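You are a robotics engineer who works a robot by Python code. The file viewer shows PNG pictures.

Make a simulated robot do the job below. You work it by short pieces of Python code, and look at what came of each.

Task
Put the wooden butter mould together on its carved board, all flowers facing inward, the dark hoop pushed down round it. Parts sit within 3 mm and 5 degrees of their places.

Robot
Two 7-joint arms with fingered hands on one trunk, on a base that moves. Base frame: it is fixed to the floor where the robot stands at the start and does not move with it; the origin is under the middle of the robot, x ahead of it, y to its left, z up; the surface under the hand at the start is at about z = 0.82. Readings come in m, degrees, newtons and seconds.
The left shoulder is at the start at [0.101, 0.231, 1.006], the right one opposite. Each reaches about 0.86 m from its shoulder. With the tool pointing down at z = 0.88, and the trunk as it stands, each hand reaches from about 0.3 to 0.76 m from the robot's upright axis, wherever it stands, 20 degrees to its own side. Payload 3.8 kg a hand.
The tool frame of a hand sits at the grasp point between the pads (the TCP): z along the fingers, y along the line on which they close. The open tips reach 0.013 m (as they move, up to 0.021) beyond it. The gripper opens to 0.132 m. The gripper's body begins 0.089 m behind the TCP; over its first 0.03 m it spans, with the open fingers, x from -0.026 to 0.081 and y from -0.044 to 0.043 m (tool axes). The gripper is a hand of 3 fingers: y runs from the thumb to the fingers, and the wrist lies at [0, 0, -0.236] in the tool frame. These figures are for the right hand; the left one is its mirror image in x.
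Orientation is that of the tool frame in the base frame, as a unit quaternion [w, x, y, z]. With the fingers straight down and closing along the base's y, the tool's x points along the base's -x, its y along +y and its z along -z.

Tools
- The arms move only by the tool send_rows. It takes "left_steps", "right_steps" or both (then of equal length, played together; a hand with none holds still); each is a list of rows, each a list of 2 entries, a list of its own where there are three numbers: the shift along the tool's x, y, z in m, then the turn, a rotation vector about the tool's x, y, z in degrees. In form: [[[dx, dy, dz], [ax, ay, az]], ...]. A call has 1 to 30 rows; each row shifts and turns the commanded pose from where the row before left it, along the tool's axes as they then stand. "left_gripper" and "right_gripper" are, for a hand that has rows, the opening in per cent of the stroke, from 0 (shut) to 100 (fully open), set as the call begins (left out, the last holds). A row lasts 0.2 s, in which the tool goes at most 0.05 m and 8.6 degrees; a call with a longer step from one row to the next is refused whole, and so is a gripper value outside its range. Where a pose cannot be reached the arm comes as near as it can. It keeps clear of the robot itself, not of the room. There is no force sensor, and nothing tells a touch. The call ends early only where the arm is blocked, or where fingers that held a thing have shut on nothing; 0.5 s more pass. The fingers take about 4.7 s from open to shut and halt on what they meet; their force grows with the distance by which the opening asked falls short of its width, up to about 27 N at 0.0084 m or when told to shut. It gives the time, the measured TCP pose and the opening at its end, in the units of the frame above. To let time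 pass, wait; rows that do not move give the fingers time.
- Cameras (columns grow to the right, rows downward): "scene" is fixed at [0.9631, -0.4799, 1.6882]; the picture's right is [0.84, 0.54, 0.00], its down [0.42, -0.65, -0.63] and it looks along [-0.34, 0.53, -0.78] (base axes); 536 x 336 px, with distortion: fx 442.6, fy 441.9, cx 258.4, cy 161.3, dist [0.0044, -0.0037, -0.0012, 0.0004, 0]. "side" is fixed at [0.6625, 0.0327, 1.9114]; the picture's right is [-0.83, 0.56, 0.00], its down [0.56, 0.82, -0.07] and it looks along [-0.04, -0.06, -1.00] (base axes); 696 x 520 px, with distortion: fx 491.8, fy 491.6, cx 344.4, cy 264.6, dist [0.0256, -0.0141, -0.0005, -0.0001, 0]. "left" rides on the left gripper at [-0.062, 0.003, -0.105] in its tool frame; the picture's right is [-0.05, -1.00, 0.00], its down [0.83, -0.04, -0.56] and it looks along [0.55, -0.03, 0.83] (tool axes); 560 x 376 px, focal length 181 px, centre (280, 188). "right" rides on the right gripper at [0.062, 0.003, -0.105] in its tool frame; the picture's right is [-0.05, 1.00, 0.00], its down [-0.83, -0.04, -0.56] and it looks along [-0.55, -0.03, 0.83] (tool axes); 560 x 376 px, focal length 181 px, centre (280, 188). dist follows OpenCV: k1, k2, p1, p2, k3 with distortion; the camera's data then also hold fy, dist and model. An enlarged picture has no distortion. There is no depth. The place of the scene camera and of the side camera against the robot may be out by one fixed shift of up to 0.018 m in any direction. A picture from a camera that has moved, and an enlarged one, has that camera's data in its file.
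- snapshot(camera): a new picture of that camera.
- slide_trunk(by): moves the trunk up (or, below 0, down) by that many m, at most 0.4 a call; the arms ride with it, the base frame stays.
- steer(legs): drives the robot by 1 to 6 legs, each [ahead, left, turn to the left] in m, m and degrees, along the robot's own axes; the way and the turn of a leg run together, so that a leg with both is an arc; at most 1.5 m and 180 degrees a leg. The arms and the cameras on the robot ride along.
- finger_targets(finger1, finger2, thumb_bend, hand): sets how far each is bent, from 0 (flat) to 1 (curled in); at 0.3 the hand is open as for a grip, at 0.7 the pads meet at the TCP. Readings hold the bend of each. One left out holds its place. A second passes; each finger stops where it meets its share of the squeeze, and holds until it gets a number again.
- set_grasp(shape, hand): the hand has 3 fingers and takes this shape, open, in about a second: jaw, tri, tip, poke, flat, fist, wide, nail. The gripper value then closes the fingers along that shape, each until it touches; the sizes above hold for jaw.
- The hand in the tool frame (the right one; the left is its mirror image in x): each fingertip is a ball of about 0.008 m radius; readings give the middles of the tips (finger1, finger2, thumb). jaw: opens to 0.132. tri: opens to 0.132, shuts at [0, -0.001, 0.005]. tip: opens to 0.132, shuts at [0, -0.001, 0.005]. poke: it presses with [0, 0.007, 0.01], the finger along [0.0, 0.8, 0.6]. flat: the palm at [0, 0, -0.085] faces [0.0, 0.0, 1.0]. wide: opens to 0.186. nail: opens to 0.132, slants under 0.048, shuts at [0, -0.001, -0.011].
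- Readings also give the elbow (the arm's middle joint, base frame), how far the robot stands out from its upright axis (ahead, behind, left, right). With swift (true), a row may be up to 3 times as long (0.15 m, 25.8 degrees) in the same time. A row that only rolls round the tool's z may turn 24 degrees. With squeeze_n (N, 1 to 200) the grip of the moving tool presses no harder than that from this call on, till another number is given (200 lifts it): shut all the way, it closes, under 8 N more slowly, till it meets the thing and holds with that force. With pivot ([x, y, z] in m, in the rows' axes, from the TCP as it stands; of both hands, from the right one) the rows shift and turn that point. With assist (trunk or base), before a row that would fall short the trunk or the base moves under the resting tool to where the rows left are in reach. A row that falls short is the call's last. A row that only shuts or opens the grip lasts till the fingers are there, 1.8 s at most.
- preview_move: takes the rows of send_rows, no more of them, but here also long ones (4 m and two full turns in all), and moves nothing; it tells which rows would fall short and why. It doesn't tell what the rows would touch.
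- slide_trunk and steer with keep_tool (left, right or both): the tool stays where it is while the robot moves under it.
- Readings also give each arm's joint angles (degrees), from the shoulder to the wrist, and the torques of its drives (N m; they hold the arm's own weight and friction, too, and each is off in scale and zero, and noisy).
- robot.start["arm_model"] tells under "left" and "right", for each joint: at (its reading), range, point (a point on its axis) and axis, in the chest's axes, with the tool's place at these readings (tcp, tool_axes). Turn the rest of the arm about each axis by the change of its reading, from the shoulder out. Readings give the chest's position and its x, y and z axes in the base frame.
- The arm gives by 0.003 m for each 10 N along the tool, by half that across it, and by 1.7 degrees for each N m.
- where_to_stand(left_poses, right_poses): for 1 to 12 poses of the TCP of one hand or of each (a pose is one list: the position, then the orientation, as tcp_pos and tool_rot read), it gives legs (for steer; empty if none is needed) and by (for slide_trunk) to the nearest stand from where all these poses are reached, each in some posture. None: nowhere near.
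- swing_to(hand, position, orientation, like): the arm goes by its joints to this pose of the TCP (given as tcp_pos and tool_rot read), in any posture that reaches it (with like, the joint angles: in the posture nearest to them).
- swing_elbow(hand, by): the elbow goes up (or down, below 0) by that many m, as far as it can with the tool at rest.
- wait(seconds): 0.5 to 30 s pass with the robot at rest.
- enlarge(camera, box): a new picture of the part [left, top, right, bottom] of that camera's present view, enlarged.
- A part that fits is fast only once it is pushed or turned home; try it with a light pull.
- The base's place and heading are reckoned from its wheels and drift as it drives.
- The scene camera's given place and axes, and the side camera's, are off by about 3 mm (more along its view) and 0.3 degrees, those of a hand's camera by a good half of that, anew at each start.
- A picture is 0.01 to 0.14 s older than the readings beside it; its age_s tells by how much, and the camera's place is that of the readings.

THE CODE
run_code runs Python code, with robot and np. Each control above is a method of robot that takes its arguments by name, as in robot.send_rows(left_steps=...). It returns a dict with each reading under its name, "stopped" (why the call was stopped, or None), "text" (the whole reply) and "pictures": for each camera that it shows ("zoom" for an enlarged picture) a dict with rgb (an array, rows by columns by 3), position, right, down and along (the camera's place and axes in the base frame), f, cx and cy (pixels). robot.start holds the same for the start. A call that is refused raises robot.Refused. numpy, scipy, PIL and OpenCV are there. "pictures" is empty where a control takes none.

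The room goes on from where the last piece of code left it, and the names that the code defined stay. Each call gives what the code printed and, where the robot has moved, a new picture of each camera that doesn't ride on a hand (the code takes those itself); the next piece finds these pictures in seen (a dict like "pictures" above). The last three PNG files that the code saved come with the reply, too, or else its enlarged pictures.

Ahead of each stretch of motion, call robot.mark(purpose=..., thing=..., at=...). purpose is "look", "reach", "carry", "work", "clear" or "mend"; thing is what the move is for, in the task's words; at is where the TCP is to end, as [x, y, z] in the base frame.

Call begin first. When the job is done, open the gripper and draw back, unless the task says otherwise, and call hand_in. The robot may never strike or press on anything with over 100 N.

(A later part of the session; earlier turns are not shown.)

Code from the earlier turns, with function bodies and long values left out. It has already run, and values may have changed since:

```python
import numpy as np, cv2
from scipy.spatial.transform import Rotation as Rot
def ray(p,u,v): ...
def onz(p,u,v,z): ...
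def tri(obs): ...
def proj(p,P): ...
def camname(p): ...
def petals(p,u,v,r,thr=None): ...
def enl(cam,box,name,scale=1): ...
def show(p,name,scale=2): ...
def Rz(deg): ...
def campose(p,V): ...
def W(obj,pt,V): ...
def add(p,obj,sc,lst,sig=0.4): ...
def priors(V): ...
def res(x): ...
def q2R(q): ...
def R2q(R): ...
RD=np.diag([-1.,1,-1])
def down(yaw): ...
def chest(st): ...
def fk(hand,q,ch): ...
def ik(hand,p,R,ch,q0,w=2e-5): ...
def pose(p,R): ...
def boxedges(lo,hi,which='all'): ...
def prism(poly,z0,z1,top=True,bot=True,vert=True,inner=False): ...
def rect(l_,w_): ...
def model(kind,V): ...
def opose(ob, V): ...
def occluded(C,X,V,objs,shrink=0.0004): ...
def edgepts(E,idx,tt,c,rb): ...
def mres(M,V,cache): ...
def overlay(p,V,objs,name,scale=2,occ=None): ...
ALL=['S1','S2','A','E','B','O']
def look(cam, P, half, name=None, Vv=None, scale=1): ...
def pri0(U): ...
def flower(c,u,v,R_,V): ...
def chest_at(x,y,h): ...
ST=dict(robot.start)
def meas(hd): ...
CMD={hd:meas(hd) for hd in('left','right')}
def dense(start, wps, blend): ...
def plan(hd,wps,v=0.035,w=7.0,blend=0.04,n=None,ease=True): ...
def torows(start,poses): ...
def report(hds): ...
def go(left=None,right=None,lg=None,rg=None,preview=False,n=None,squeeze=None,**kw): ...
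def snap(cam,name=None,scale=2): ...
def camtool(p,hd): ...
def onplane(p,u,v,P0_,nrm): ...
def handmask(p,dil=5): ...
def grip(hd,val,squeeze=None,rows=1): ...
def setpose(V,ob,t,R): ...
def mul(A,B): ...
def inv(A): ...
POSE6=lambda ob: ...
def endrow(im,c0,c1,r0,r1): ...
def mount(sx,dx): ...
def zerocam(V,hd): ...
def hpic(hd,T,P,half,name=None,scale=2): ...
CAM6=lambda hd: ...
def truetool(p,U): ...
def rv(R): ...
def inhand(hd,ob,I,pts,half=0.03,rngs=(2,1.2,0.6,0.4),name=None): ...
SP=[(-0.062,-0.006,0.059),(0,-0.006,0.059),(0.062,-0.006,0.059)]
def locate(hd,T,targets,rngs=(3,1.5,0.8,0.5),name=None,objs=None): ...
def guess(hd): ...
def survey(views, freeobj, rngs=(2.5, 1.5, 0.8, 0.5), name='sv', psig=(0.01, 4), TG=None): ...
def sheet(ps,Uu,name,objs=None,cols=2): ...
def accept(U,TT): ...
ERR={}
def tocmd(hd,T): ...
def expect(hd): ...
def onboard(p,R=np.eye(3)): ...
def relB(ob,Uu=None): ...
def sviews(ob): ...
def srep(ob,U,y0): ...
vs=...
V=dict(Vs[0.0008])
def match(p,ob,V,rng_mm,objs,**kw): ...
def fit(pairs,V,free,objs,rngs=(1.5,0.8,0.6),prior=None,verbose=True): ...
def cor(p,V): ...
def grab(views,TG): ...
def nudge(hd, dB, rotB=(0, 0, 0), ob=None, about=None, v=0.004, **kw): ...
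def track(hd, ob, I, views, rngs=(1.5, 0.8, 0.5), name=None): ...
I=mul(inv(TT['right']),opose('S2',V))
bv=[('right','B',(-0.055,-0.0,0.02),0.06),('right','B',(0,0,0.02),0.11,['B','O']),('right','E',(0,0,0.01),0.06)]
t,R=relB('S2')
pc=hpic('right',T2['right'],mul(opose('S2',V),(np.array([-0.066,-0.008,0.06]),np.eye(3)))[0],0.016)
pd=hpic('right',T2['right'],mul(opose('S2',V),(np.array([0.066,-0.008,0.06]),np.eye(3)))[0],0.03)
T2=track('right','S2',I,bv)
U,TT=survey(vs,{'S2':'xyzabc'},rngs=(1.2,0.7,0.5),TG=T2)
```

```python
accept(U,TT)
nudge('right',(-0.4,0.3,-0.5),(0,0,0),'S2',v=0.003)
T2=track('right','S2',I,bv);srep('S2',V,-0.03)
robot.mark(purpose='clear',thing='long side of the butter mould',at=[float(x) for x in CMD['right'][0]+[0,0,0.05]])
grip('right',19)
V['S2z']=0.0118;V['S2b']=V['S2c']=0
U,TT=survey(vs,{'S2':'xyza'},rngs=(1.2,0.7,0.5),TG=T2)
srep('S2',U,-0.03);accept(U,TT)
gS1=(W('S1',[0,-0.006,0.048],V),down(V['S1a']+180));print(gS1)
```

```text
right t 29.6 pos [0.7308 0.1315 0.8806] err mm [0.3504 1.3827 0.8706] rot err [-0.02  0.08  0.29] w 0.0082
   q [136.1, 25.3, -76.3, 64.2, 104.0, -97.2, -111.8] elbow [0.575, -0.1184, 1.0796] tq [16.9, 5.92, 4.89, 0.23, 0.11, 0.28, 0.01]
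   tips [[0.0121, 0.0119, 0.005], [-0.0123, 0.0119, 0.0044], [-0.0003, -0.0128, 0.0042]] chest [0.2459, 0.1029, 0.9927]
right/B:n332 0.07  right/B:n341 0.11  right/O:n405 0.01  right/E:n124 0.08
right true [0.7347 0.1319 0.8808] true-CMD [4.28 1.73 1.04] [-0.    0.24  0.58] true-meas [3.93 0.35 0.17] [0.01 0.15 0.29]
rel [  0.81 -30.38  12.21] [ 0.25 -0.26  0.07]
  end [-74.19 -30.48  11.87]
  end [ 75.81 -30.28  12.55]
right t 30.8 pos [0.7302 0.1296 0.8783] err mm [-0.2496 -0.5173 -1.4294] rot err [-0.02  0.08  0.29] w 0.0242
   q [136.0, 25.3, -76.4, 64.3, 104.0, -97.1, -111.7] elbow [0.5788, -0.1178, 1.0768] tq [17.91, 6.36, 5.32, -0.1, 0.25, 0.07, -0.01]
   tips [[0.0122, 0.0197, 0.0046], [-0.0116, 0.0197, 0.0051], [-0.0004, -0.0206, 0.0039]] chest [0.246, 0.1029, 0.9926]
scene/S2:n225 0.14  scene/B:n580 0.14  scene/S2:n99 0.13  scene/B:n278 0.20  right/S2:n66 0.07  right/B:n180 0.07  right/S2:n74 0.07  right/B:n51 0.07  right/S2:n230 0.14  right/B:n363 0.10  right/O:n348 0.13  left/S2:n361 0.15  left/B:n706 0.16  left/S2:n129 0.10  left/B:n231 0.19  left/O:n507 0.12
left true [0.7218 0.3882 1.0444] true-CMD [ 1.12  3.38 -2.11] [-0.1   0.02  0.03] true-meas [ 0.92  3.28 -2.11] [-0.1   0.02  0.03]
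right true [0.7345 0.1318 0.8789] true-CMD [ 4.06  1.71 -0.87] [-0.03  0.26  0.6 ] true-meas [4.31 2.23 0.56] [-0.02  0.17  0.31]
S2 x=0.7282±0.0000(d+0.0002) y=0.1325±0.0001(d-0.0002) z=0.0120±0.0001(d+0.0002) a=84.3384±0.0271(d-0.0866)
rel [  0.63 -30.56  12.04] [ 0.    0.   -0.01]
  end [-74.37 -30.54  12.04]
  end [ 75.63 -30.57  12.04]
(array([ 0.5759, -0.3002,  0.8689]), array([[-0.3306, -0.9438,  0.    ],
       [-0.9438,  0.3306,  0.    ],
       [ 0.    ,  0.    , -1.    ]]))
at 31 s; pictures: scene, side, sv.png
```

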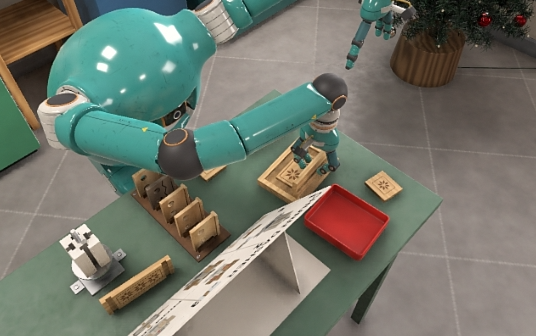

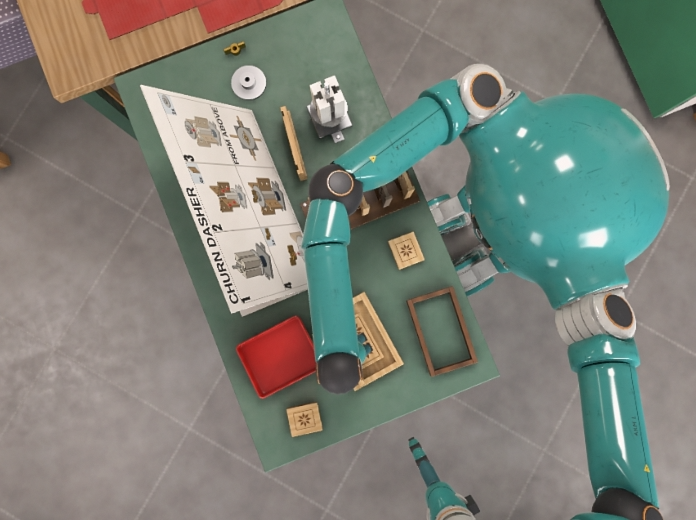

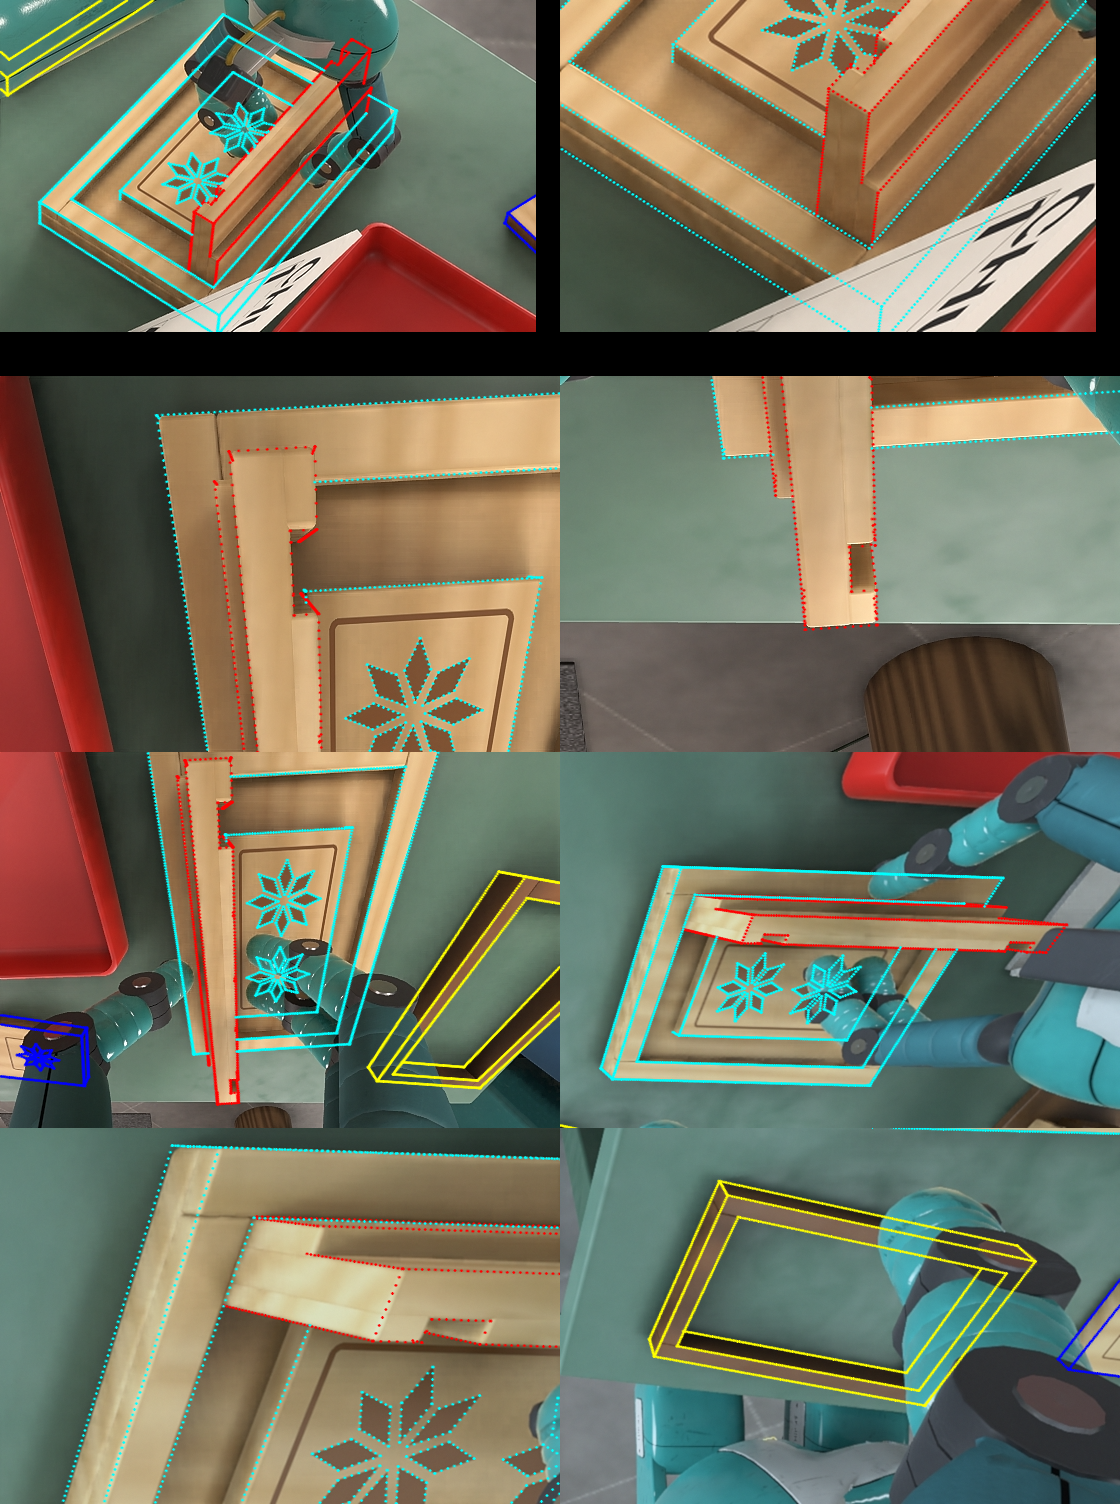

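```python
ERR['right']=(np.array([0.004,0.0008,0.0]),Rot.from_rotvec(np.radians([-0.15,0.05,0.5])).as_matrix())
g1c=tocmd('right',gS1)
robot.mark(purpose='reach',thing='second long side of the butter mould',at=[float(x) for x in g1c[0]])
p0,Rc=CMD['right']
wp=[(p0+[0,0,0.06],Rc),(np.array([0.62,0.02,0.965]),down(80)),(g1c[0]+[0,0.005,0.10],g1c[1]),(g1c[0]+[0,0,0.036],g1c[1])]
go(right=wp,preview=True,blend=0.03)
go(right=wp,rg=22,v=0.04,blend=0.03)
s1v=[('right','S1',SP[0],0.035),('right','S1',SP[2],0.035),('right','S1',(0,0,0.03),0.09),('right','B',(0,0,0.02),0.1,['B','S2'])]
U,TT=survey(s1v,{},rngs=(3,1.5,0.8,0.5),TG={'right':expect('right')})
Ih=mul(inv(TT['right']),opose('S1',V));print('top centre',Ih[0]+Ih[1]@[0,-0.006,V['H']],rv(Ih[1]@Rz(180)@RD))
p=snap('right','r1')
```

```text
19 rows: every row is in reach
right fingertips at the last pose, as now bent (base frame): [[0.549, -0.305, 0.899], [0.557, -0.283, 0.899], [0.592, -0.308, 0.9]]
right t 34.6 pos [ 0.5718 -0.3013  0.9044] err mm [-0.095  -0.2658 -0.5173] rot err [0.01 0.02 0.34] w 0.0282
   q [121.6, 105.4, -69.3, 115.9, 110.8, -98.8, -126.6] elbow [0.3146, -0.4443, 1.0866] tq [7.77, 3.63, 5.25, -0.59, 0.14, 0.17, 0.02]
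   tips [[0.0125, 0.0213, 0.0048], [-0.0116, 0.0216, 0.0049], [0.0001, -0.0231, 0.0041]] chest [0.2461, 0.1029, 0.9923]
right/S1:n79 0.03  right/S1:n76 0.06  right/S1:n225 0.11  right/B:n510 0.14  right/S2:n33 0.24
right true [ 0.5777 -0.3007  0.905 ] true-CMD [5.77 0.32 0.1 ] [-0.12  0.03  0.73] true-meas [5.87 0.59 0.61] [-0.13  0.01  0.4 ]
top centre [0.0001 0.0018 0.0245] [-0.01  0.04  0.23]
at 35 s; pictures: scene, side, sv.png, r1.png
```

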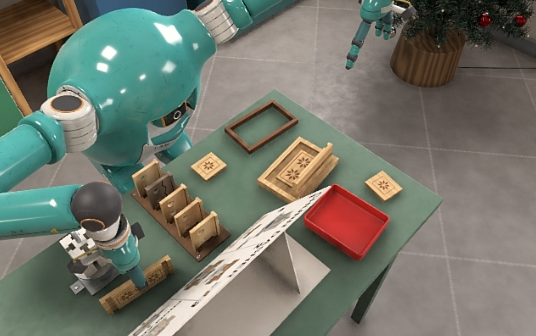

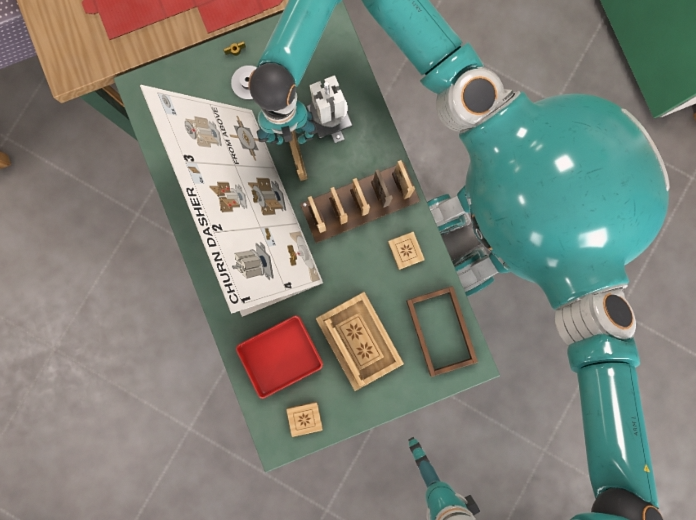

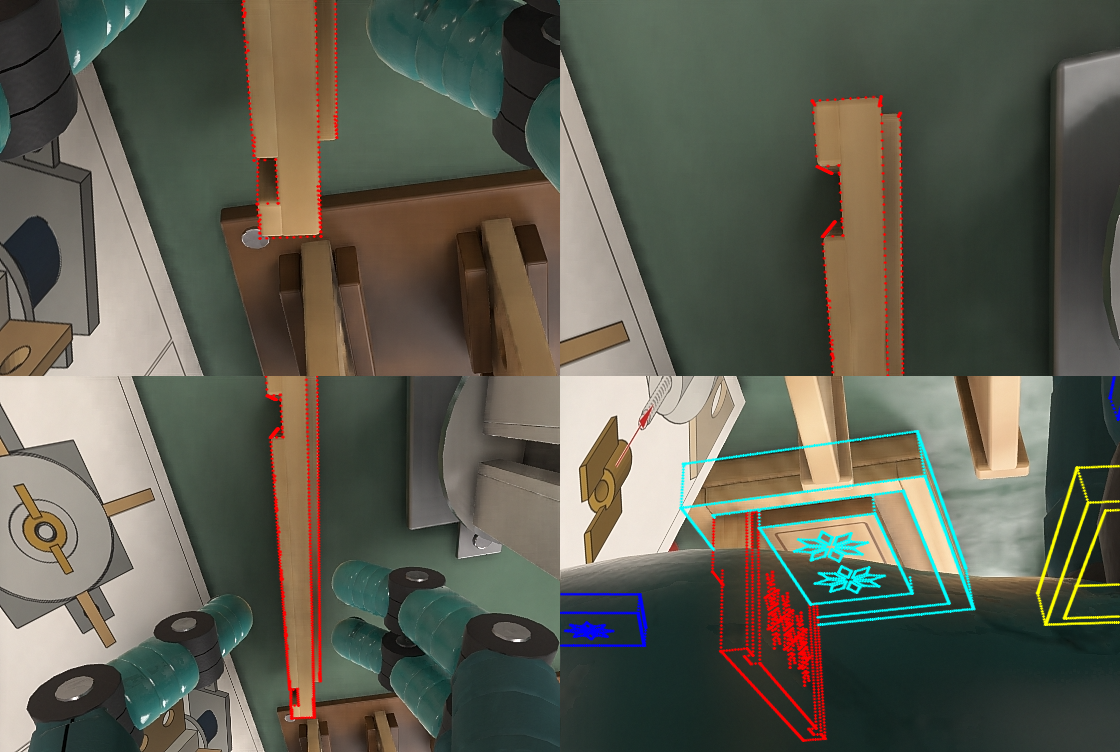

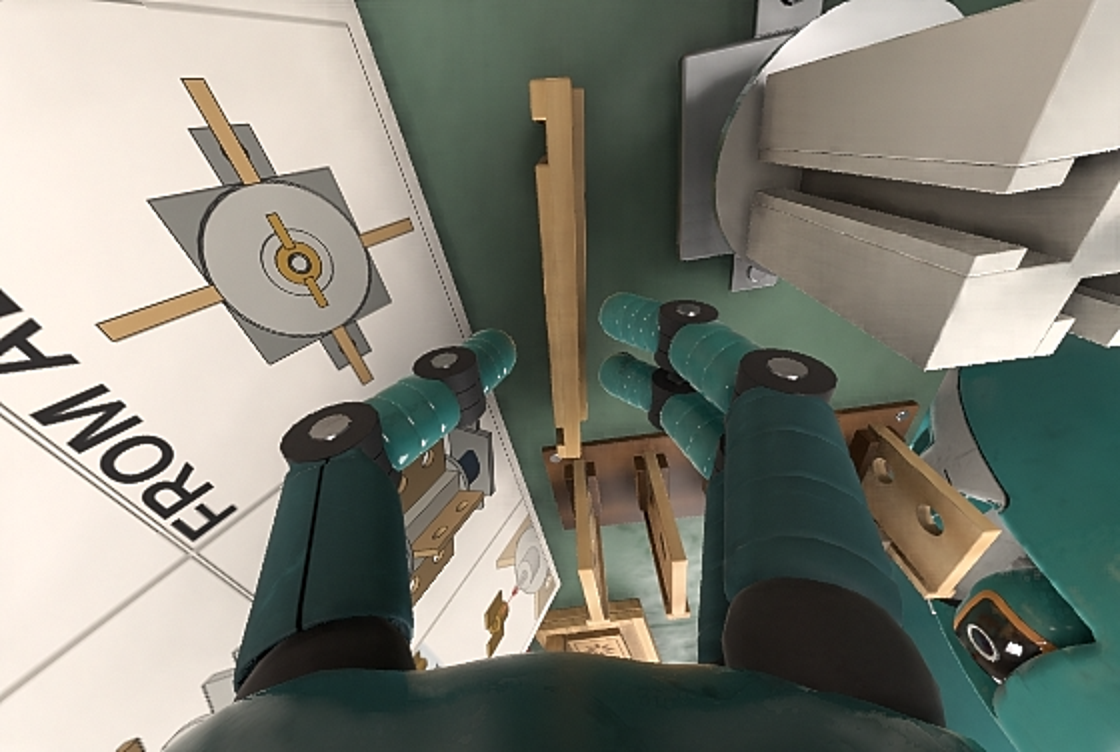

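```python
accept(U,TT)
g1c=tocmd('right',(gS1[0]+gS1[1]@[0,0.0002,0],gS1[1]))
go(right=[(g1c[0]+[0,0,0.02],g1c[1]),g1c],rg=17,v=0.018,blend=0.01)
grip('right',0,15)
za=robot.enlarge(camera='right',box=[220,130,360,278])['pictures']['zoom'];show(za,'za',1)
NEAR=onboard([0,0.036,0.06])[0]
robot.mark(purpose='carry',thing='second long side of the butter mould',at=[float(x) for x in NEAR])
def seq(hd,segs,**gk):
    # several stretches of different speed in one flowing call
    st=CMD[hd];poses=[]
    for wps,kw in segs:
        poses+=plan(hd,wps,**kw);CMD[hd]=poses[-1]
    CMD[hd]=st;return poses
def play(PL,preview=False,**extra):
    N=max(len(v) for v in PL.values());PL={hd:v+[v[-1]]*(N-len(v)) for hd,v in PL.items()}
    if preview:
        idx=np.unique(np.round(np.linspace(0,N-1,min(N,30))).astype(int))
        r=robot.preview_move(**{hd+'_steps':torows(CMD[hd],[PL[hd][q] for q in idx]) for hd in PL});print(N,'rows:',r['text']);return
    for q in range(0,N,30):
        r=robot.send_rows(**{hd+'_steps':torows(CMD[hd],PL[hd][q:q+30]) for hd in PL},**(extra if q==0 else {}));ST.update(r)
        for hd in PL: CMD[hd]=PL[hd][q:q+30][-1]
        if r['stopped']: print('STOPPED',r['stopped']);print(r['text']);break
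    report(PL);return r
def lifted(hd,wps,dz=(0.004,0.011,0.02),**kw):
    st=CMD[hd];poses=[(st[0]+[0,0,z],st[1]) for z in dz];CMD[hd]=poses[-1]
    poses+=plan(hd,wps,**kw);CMD[hd]=st;return poses
p0,Rc=CMD['right']
play({'right':lifted('right',[(p0+[0,0.01,0.115],Rc)],v=0.028)})
zb=robot.enlarge(camera='right',box=[220,130,360,278])['pictures']['zoom'];show(zb,'zb',1)
Ig=mul(inv(gS1),opose('S1',V))
setpose(V,'S1',*mul(expect('right'),Ig))
U,TT=survey([('scene','S1',(0,0,0.03),0.09),('side','S1',(-0.05,0,0.03),0.06),('right','S1',SP[0],0.03),('right','S1',SP[2],0.03),('right','B',(0,0,0.02),0.1,['B','S2']),('right','A',(0,0,0.01),0.06)],{'S1':'xyzabc'},TG={'right':expect('right')})
I=mul(inv(TT['right']),opose('S1',U));print('top centre',I[0]+I[1]@[0,-0.006,V['H']],rv(I[1]@Rz(180)@RD))
```

```text
right t 35.8 pos [ 0.5709 -0.3007  0.8697] err mm [ 0.965  -0.2122  0.878 ] rot err [0.04 0.   0.09] w 0.0243
   q [117.4, 106.5, -71.1, 119.1, 108.3, -92.9, -125.8] elbow [0.3075, -0.4442, 1.0803] tq [7.85, 4.21, 5.36, -0.76, 0.2, 0.09, -0.06]
   tips [[0.0124, 0.0187, 0.005], [-0.0117, 0.0188, 0.0054], [-0.0003, -0.0196, 0.0031]] chest [0.246, 0.103, 0.9923]
right t 37.2 pos [ 0.571  -0.3007  0.8695] err mm [ 1.065  -0.2122  0.678 ] rot err [0.04 0.   0.09] w 0.0089
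   q [117.4, 106.4, -71.1, 119.1, 108.3, -92.9, -125.9] elbow [0.3075, -0.4442, 1.0803] tq [7.76, 3.62, 5.47, -0.84, 0.17, 0.19, -0.02]
   tips [[0.0122, 0.0113, 0.0051], [-0.0122, 0.0122, 0.0051], [-0.0008, -0.012, 0.0026]] chest [0.246, 0.1029, 0.9923]
right t 39.3 pos [ 0.5694 -0.2894  0.9828] err mm [-0.535   1.0878 -1.022 ] rot err [0.04 0.   0.09] w 0.0089
   q [131.9, 100.8, -66.0, 109.1, 115.9, -111.6, -122.8] elbow [0.3344, -0.4355, 1.0993] tq [8.53, 0.6, 5.18, -1.2, 0.18, 0.11, 0.02]
   tips [[0.0122, 0.0113, 0.0051], [-0.0122, 0.0122, 0.0051], [-0.0008, -0.012, 0.0026]] chest [0.2462, 0.1029, 0.9921]
scene/S1:n415 0.14  side/S1:n220 0.17  right/S1:n70 0.07  right/S1:n71 0.06  right/B:n764 0.15  right/S2:n404 0.14
right true [ 0.5744 -0.2893  0.9834] true-CMD [ 4.48  1.19 -0.47] [-0.02  0.1   0.46] true-meas [5.01 0.1  0.55] [-0.06  0.1   0.37]
S1 x=0.5809±0.0001(d-0.0005) y=-0.2922±0.0001(d-0.0001) z=0.1146±0.0001(d-0.0004) a=-109.3138±0.0318(d-0.0070) b=-0.2737±0.0972(d-0.2737) c=-1.4830±0.0833(d-1.4830)
top centre [ 0.0008  0.0005 -0.0116] [ 1.59 -0.17 -0.27]
at 39 s; pictures: scene, side, za.png, zb.png, sv.png
```

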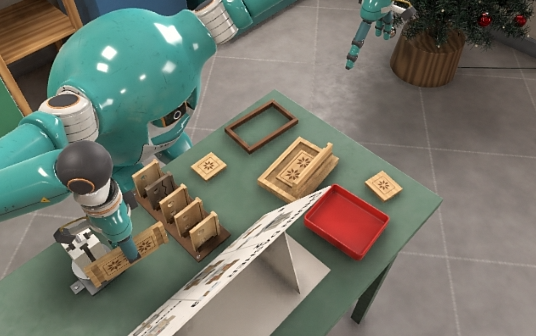

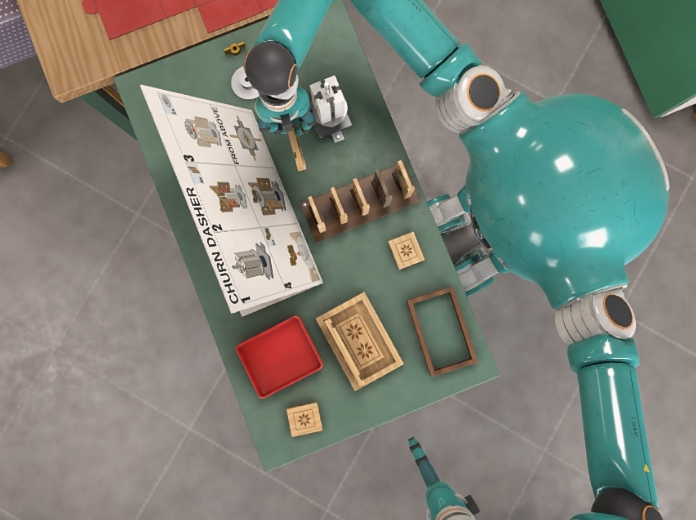

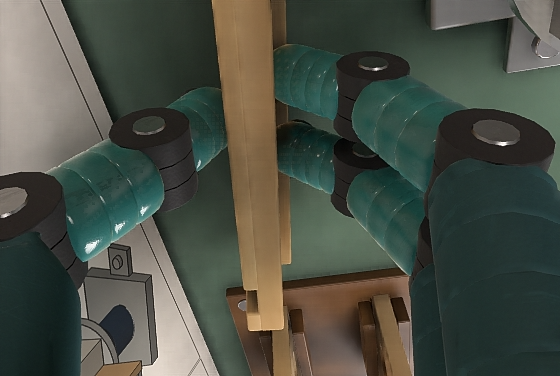

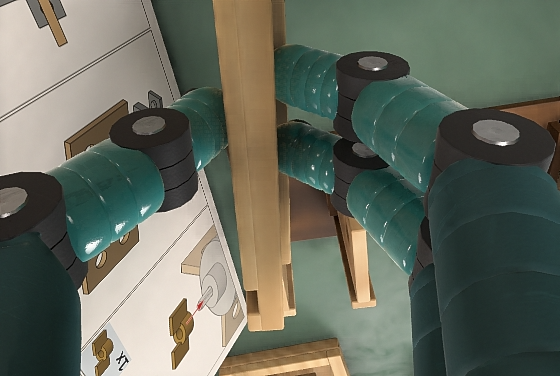

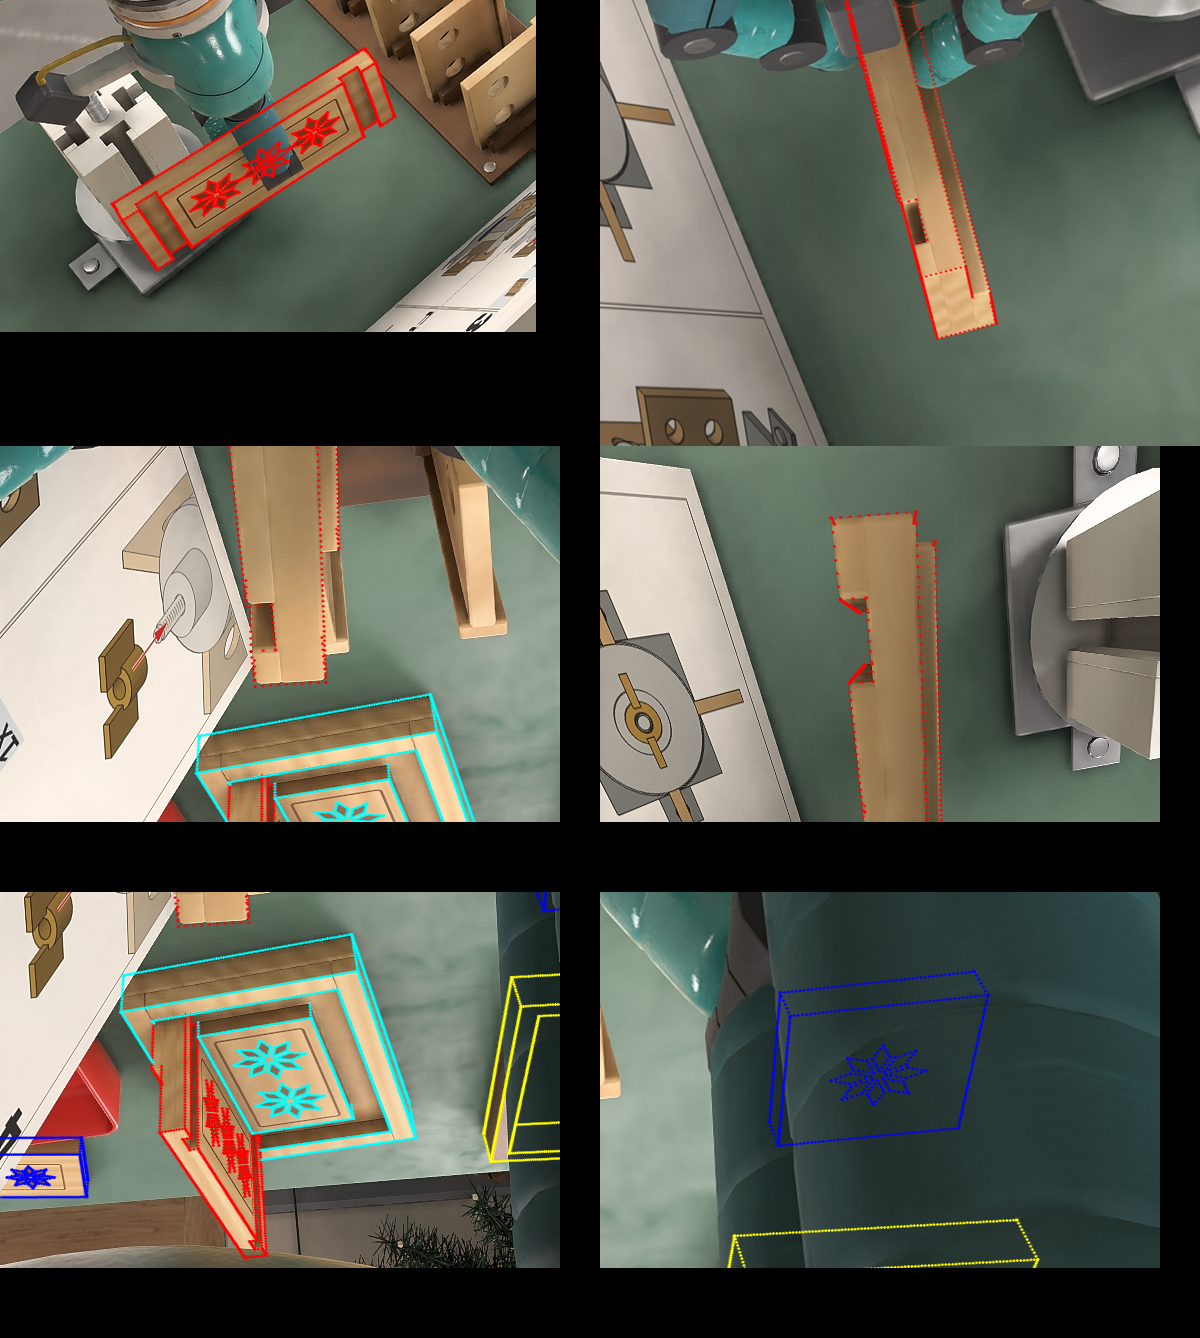

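```python
accept(U,TT)
ERR['right']=(np.array([0.0037,0.0012,0.0]),Rot.from_rotvec(np.radians([-0.2,0.03,0.53])).as_matrix())
hov=tocmd('right',mul(onboard([0.0002,0.030,0.0235],Rz(180)),inv(I)))
go(right=[(np.array([0.64,0.05,0.985]),hov[1]),(hov[0]+[0,-0.003,0.03],hov[1]),hov],v=0.04,blend=0.03)
setpose(V,'S1',*mul(expect('right'),I))
def srep(ob,U,y0):
    t,R=relB(ob,U);print('rel',np.round(t*1000,2),rv(R if y0<0 else R@Rz(180)),'ends',[np.round((t+R@[s*0.075,0,0])*1000,2) for s in(-1,1)])
vs1=[('scene','S1',(0,0,0.02),0.09,['S1','B','S2']),('side','S1',(-0.06,0,0.03),0.05,['S1','B']),('right','S1',SP[2],0.03,['S1','B']),('right','S1',SP[0],0.03,['S1','B']),('right','B',(0,0,0.02),0.11,['S1','S2','B']),('right','O',(0,0,0.02),0.12,['O','A']),('left','S1',(0,0,0.03),0.1,['S1','S2','B']),('left','O',(0,0,0.02),0.1,['O'])]
U,TT=survey(vs1,{'S1':'xyzabc'},rngs=(2,1.2,0.7,0.5),TG={'right':expect('right')})
srep('S1',U,0.03)
I=mul(inv(TT['right']),opose('S1',U));print('top centre',I[0]+I[1]@[0,-0.006,V['H']],rv(I[1]@Rz(180)@RD))
```

```text
right t 42.8 pos [0.6566 0.1383 0.8903] err mm [-1.8892  0.1107 -2.0909] rot err [ 0.21  0.04 -0.04] w 0.0089
   q [137.8, 30.7, -75.2, 84.3, 107.5, -95.0, -95.6] elbow [0.5738, -0.1462, 1.0957] tq [16.62, 5.91, 6.04, -0.51, 0.16, 0.2, 0.03]
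   tips [[0.0122, 0.0113, 0.0051], [-0.0122, 0.0122, 0.0051], [0.0009, -0.0119, 0.0044]] chest [0.2461, 0.103, 0.9924]
scene/S1:n341 0.13  scene/B:n494 0.14  scene/S2:n291 0.26  side/S1:n1 0.06  side/B:n78 0.15  right/S1:n68 0.13  right/B:n177 0.06  right/S1:n68 0.07  right/B:n32 0.01  right/S1:n188 0.14  right/S2:n261 0.13  right/B:n265 0.14  right/O:n435 0.12  left/S1:n363 0.23  left/S2:n360 0.23  left/B:n449 0.15  left/O:n508 0.13
left true [0.7219 0.3878 1.0447] true-CMD [ 1.18  2.99 -1.81] [-0.04 -0.01  0.  ] true-meas [ 0.98  2.89 -1.71] [-0.04 -0.01  0.  ]
right true [0.6608 0.14   0.8916] true-CMD [ 2.32  1.8  -0.77] [-0.08  0.18  0.36] true-meas [4.21 1.69 1.32] [-0.29  0.14  0.4 ]
S1 x=0.6666±0.0001(d-0.0014) y=0.1382±0.0001(d+0.0002) z=0.0227±0.0001(d-0.0008) a=-95.3766±0.0279(d+0.2730) b=-0.2256±0.0782(d-0.2256) c=0.2509±0.0867(d+0.2509)
rel [ 0.26 31.39 22.7 ] [0.23 0.25 0.27] ends [array([75.26, 31.74, 22.38]), array([-74.73,  31.03,  23.03])]
top centre [ 0.001   0.0002 -0.0116] [ 1.52  0.19 -0.71]
at 43 s; pictures: scene, side, sv.png
```

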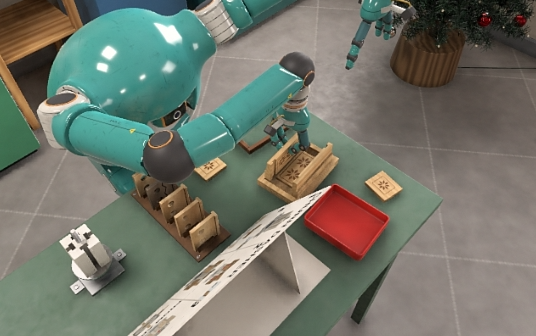

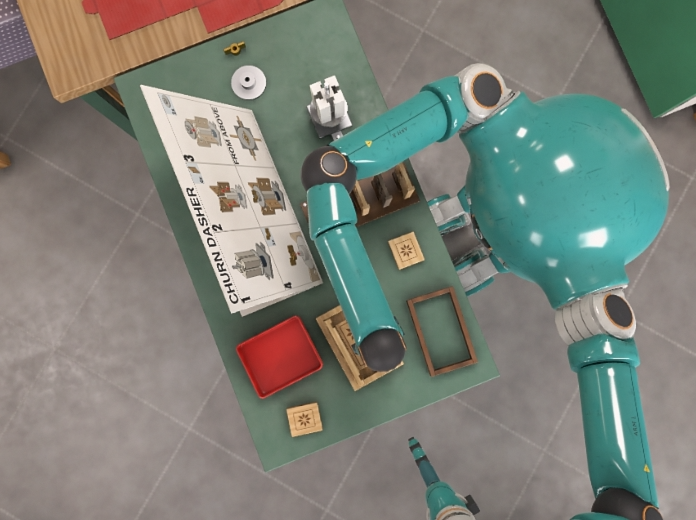

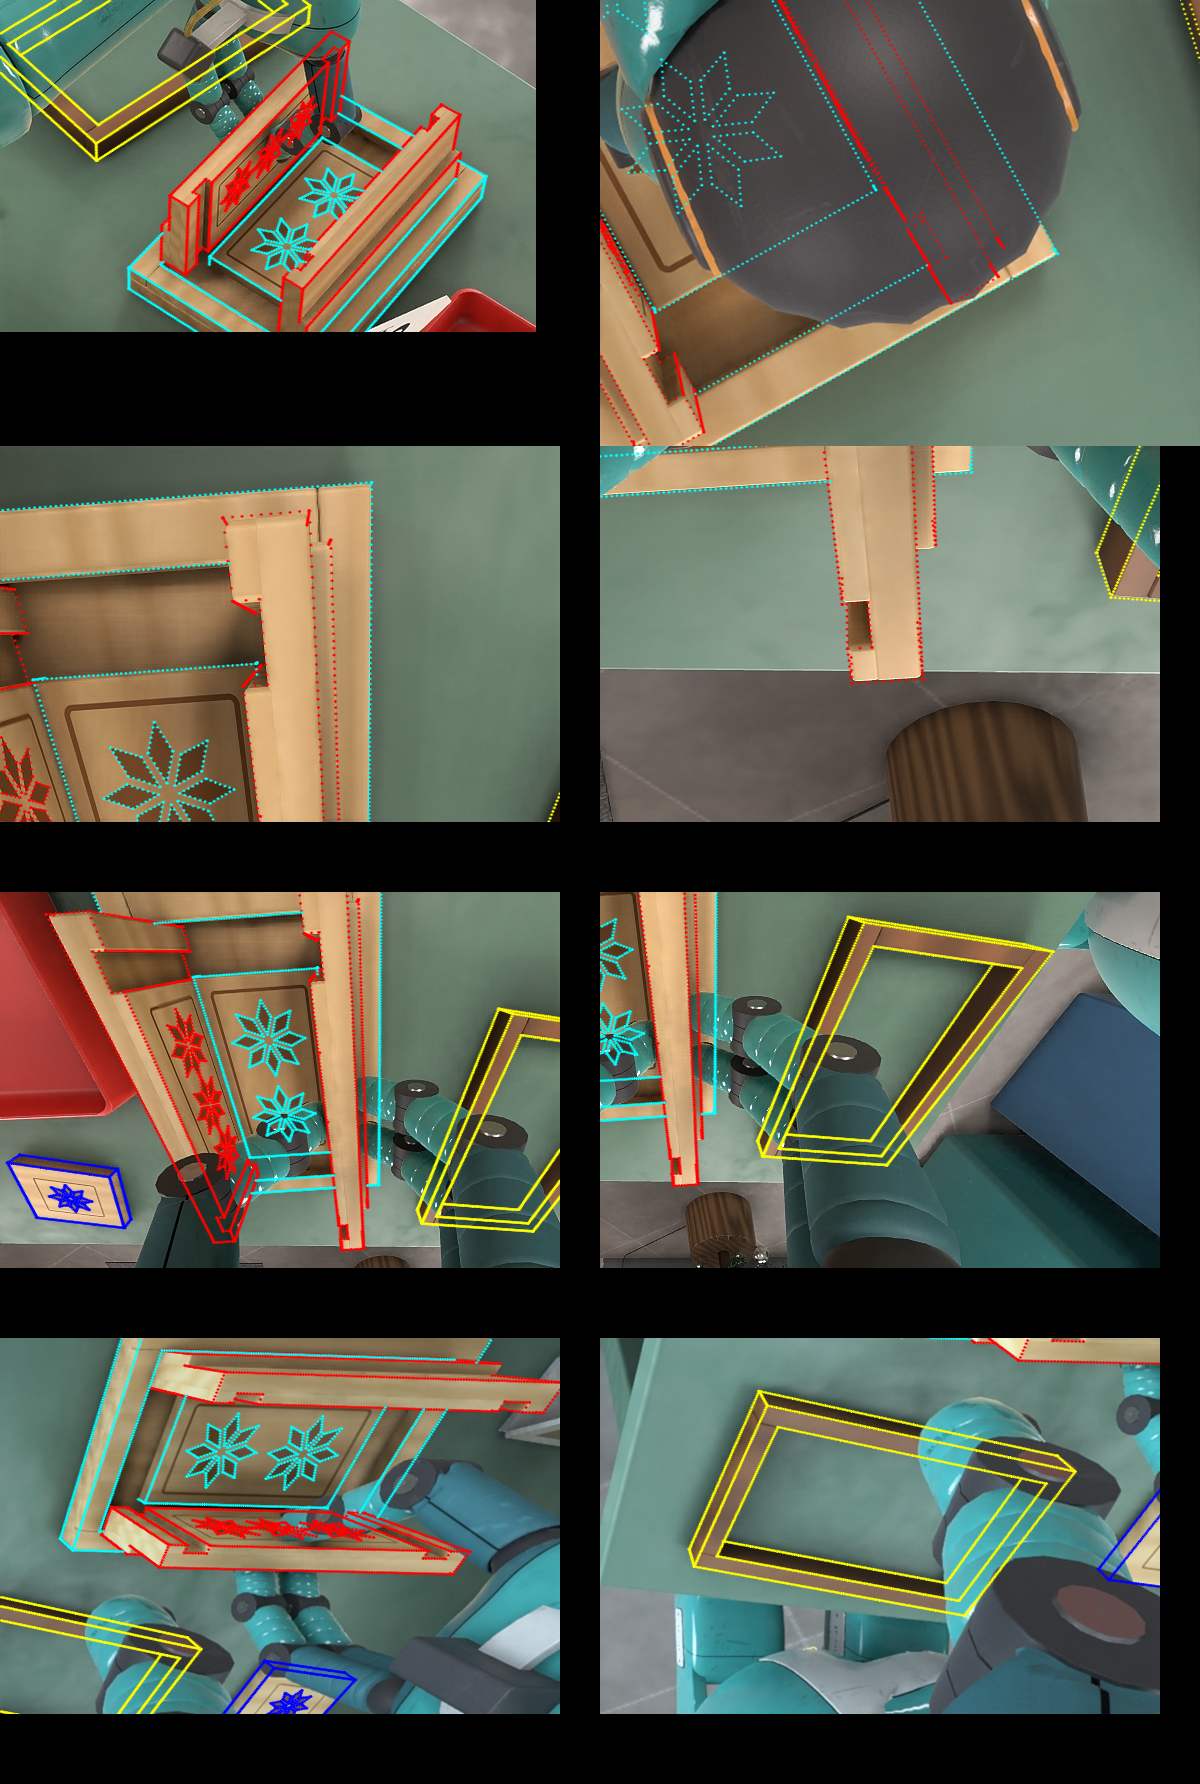

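```python
accept(U,TT)
t,R=relB('S1');setpose(V,'S1',*onboard(t+[0.0003,0,-0.0002],R));I=mul(inv(TT['right']),opose('S1',V))
bv=[('right','B',(-0.055,-0.0,0.02),0.06,['B','S2']),('right','B',(0,0,0.02),0.11,['B','O']),('right','E',(0,0,0.01),0.06)]
nudge('right',(-0.2,-0.8,-1.6),(-0.2,-0.15,-0.3),'S1')
T2=track('right','S1',I,bv);srep('S1',V,0.03)
```

```text
right t 43.3 pos [0.6586 0.1375 0.8894] err mm [-0.4933 -0.3332 -1.3723] rot err [0.08 0.25 0.26] w 0.0089
   q [137.7, 30.6, -75.2, 84.2, 107.3, -94.9, -95.9] elbow [0.5738, -0.1473, 1.0956] tq [16.56, 5.13, 5.81, -1.05, 0.19, 0.16, -0.04]
   tips [[0.0122, 0.0113, 0.0051], [-0.0122, 0.0122, 0.0051], [0.0009, -0.0119, 0.0044]] chest [0.2461, 0.1029, 0.9924]
right/B:n235 0.09  right/S2:n160 0.11  right/B:n265 0.13  right/O:n166 0.13  right/E:n215 0.09
right true [0.6619 0.1395 0.8905] true-CMD [ 2.78  1.67 -0.3 ] [-0.17  0.31  0.64] true-meas [3.28 2.   1.07] [-0.25  0.06  0.38]
rel [ 0.22 30.22 21.35] [0.16 0.2  0.25] ends [array([75.22, 30.55, 21.09]), array([-74.77,  29.89,  21.62])]
at 43 s; pictures: scene, side, 249_zoom.png, 250_zoom.png, 251_zoom.png
```

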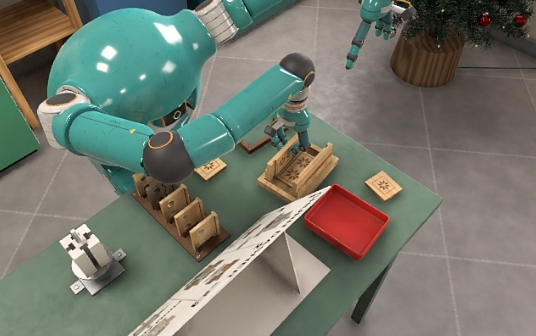

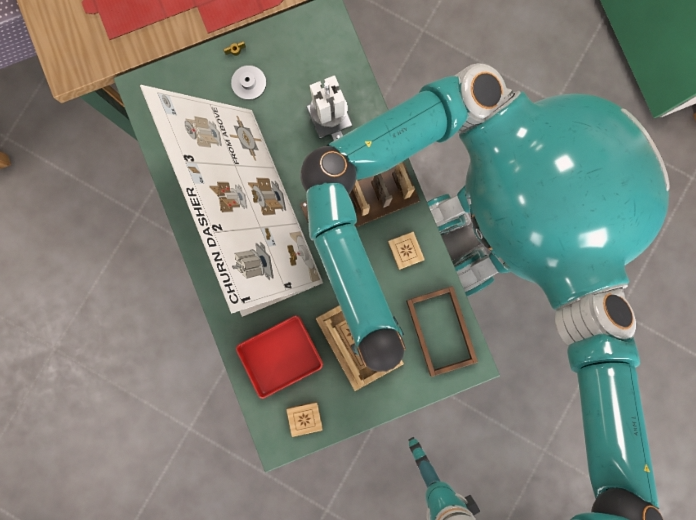

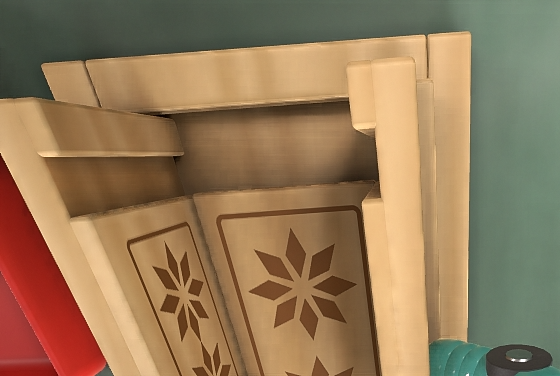

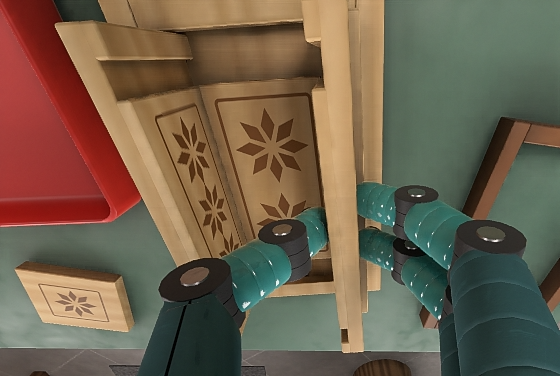

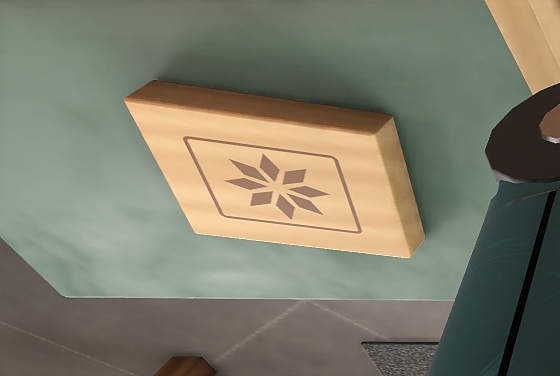

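```python
def ends(hd,T,ob):
    ps=[hpic(hd,T,mul(opose(ob,V),(np.array([s*0.066,-0.008,0.06]),np.eye(3)))[0],0.02) for s in(1,-1)];sheet(ps,V,'sv')
nudge('right',(-0.1,-0.25,-6),(-0.1,-0.1,-0.25),'S1',v=0.003)
T2=track('right','S1',I,bv);srep('S1',V,0.03);ends('right',T2['right'],'S1')
```

```text
right t 44.3 pos [0.6589 0.1382 0.8845] err mm [-0.3465  0.5407 -0.2633] rot err [ 0.04 -0.05  0.02] w 0.0089
   q [137.1, 30.9, -75.4, 85.2, 106.5, -94.0, -94.9] elbow [0.5744, -0.1505, 1.0878] tq [16.93, 5.74, 5.99, -0.46, 0.13, 0.18, 0.03]
   tips [[0.0122, 0.0113, 0.0051], [-0.0122, 0.0122, 0.0051], [0.0009, -0.0119, 0.0044]] chest [0.2461, 0.1029, 0.9924]
right/B:n234 0.06  right/S2:n150 0.11  right/B:n271 0.12  right/O:n169 0.10  right/E:n114 0.12
right true [0.6625 0.1394 0.8849] true-CMD [3.2  1.75 0.16] [0.01 0.06 0.43] true-meas [3.55 1.21 0.43] [-0.03  0.11  0.4 ]
rel [ 0.4  29.37 15.84] [-0.18 -0.1  -0.21] ends [array([75.4 , 29.1 , 15.98]), array([-74.6 ,  29.64,  15.71])]
at 44 s; pictures: scene, side, sv.png
```

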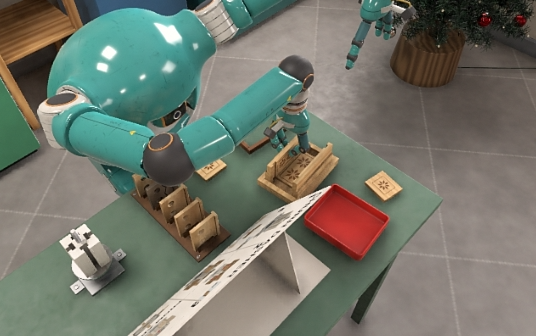

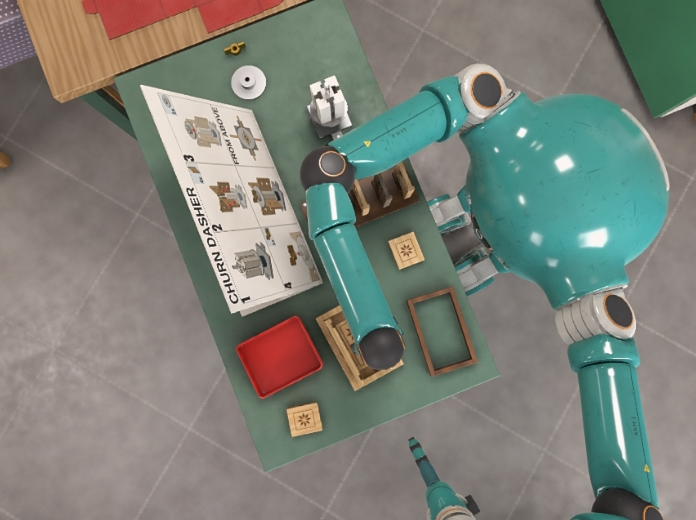

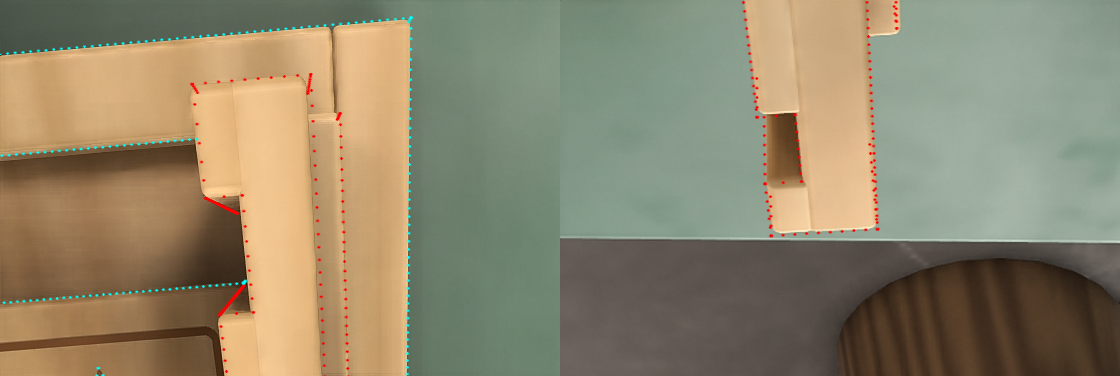

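```python
nudge('right',(0.0,0.3,-4.2),(0.05,0.05,0.1),'S1',v=0.003)
T2=track('right','S1',I,bv);srep('S1',V,0.03)
robot.mark(purpose='clear',thing='second long side of the butter mould',at=[float(x) for x in CMD['right'][0]+[0,0,0.05]])
if relB('S1')[0][2]<0.0128:
    grip('right',19)
    V['S1z']=0.012;V['S1b']=V['S1c']=0
    vs1=[v for v in vs1 if v[0]!='side']
    U,TT=survey(vs1,{'S1':'xyza','S2':'xyza'},rngs=(1.2,0.7,0.5),TG=T2)
    srep('S1',U,0.03);srep('S2',U,-0.03);accept(U,TT)
```

```text
right t 45.2 pos [0.6593 0.1379 0.8807] err mm [0.3083 0.1841 0.1319] rot err [ 0.08 -0.1  -0.08] w 0.0089
   q [136.7, 30.8, -75.5, 85.1, 106.2, -93.8, -95.0] elbow [0.5737, -0.1454, 1.0878] tq [16.47, 5.41, 5.42, -0.56, -0.01, 0.19, 0.02]
   tips [[0.0122, 0.0113, 0.0051], [-0.0122, 0.0122, 0.0051], [-0.0001, -0.013, 0.0038]] chest [0.246, 0.1029, 0.9924]
right/B:n234 0.08  right/S2:n160 0.14  right/B:n271 0.15  right/O:n174 0.09  right/E:n191 0.10
right true [0.6634 0.1393 0.8813] true-CMD [4.36 1.62 0.73] [0.07 0.03 0.28] true-meas [4.05 1.44 0.6 ] [-0.01  0.13  0.35]
rel [ 0.42 28.48 12.21] [-0.15 -0.12 -0.26] ends [array([75.42, 28.15, 12.37]), array([-74.58,  28.82,  12.05])]
right t 46.4 pos [0.6578 0.1378 0.8806] err mm [-1.1917  0.0841  0.0319] rot err [ 0.08 -0.1  -0.08] w 0.0243
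   q [136.7, 30.8, -75.5, 85.2, 106.1, -93.8, -95.0] elbow [0.574, -0.1441, 1.09] tq [16.53, 5.34, 5.96, -0.58, 0.24, 0.1, -0.03]
   tips [[0.0125, 0.0197, 0.0045], [-0.0123, 0.0199, 0.0043], [-0.0001, -0.0209, 0.0038]] chest [0.246, 0.1029, 0.9924]
scene/S1:n264 0.30  scene/B:n477 0.26  scene/S2:n298 0.14  right/S1:n66 0.15  right/B:n177 0.07  right/S1:n10 0.13  right/B:n41 0.05  right/S1:n97 0.45  right/S2:n293 0.13  right/B:n328 0.18  right/O:n448 0.02  left/S1:n305 0.34  left/S2:n345 0.23  left/B:n390 0.13  left/O:n507 0.13
left true [0.7217 0.3884 1.0444] true-CMD [ 0.97  3.57 -2.07] [-0.15 -0.02  0.03] true-meas [ 0.77  3.47 -2.07] [-0.15 -0.02  0.03]
right true [0.6633 0.1393 0.8805] true-CMD [ 4.34  1.62 -0.1 ] [ 0.06 -0.    0.3 ] true-meas [ 5.53  1.53 -0.14] [-0.03  0.1   0.37]
S1 x=0.6691±0.0001(d-0.0004) y=0.1377±0.0001(d-0.0003) z=0.0123±0.0001(d+0.0003) a=-96.7993±0.0644(d-0.8935)
S2 x=0.7282±0.0000(d-0.0000) y=0.1324±0.0001(d-0.0001) z=0.0120±0.0001(d-0.0000) a=84.3995±0.0385(d+0.0611)
rel [ 0.05 28.81 12.25] [ 0.    0.   -1.15] ends [array([75.04, 27.3 , 12.25]), array([-74.93,  30.31,  12.25])]
rel [  0.51 -30.55  12.03] [0.   0.   0.05] ends [array([-74.49, -30.62,  12.03]), array([ 75.51, -30.49,  12.03])]
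at 46 s; pictures: scene, side, sv.png
```

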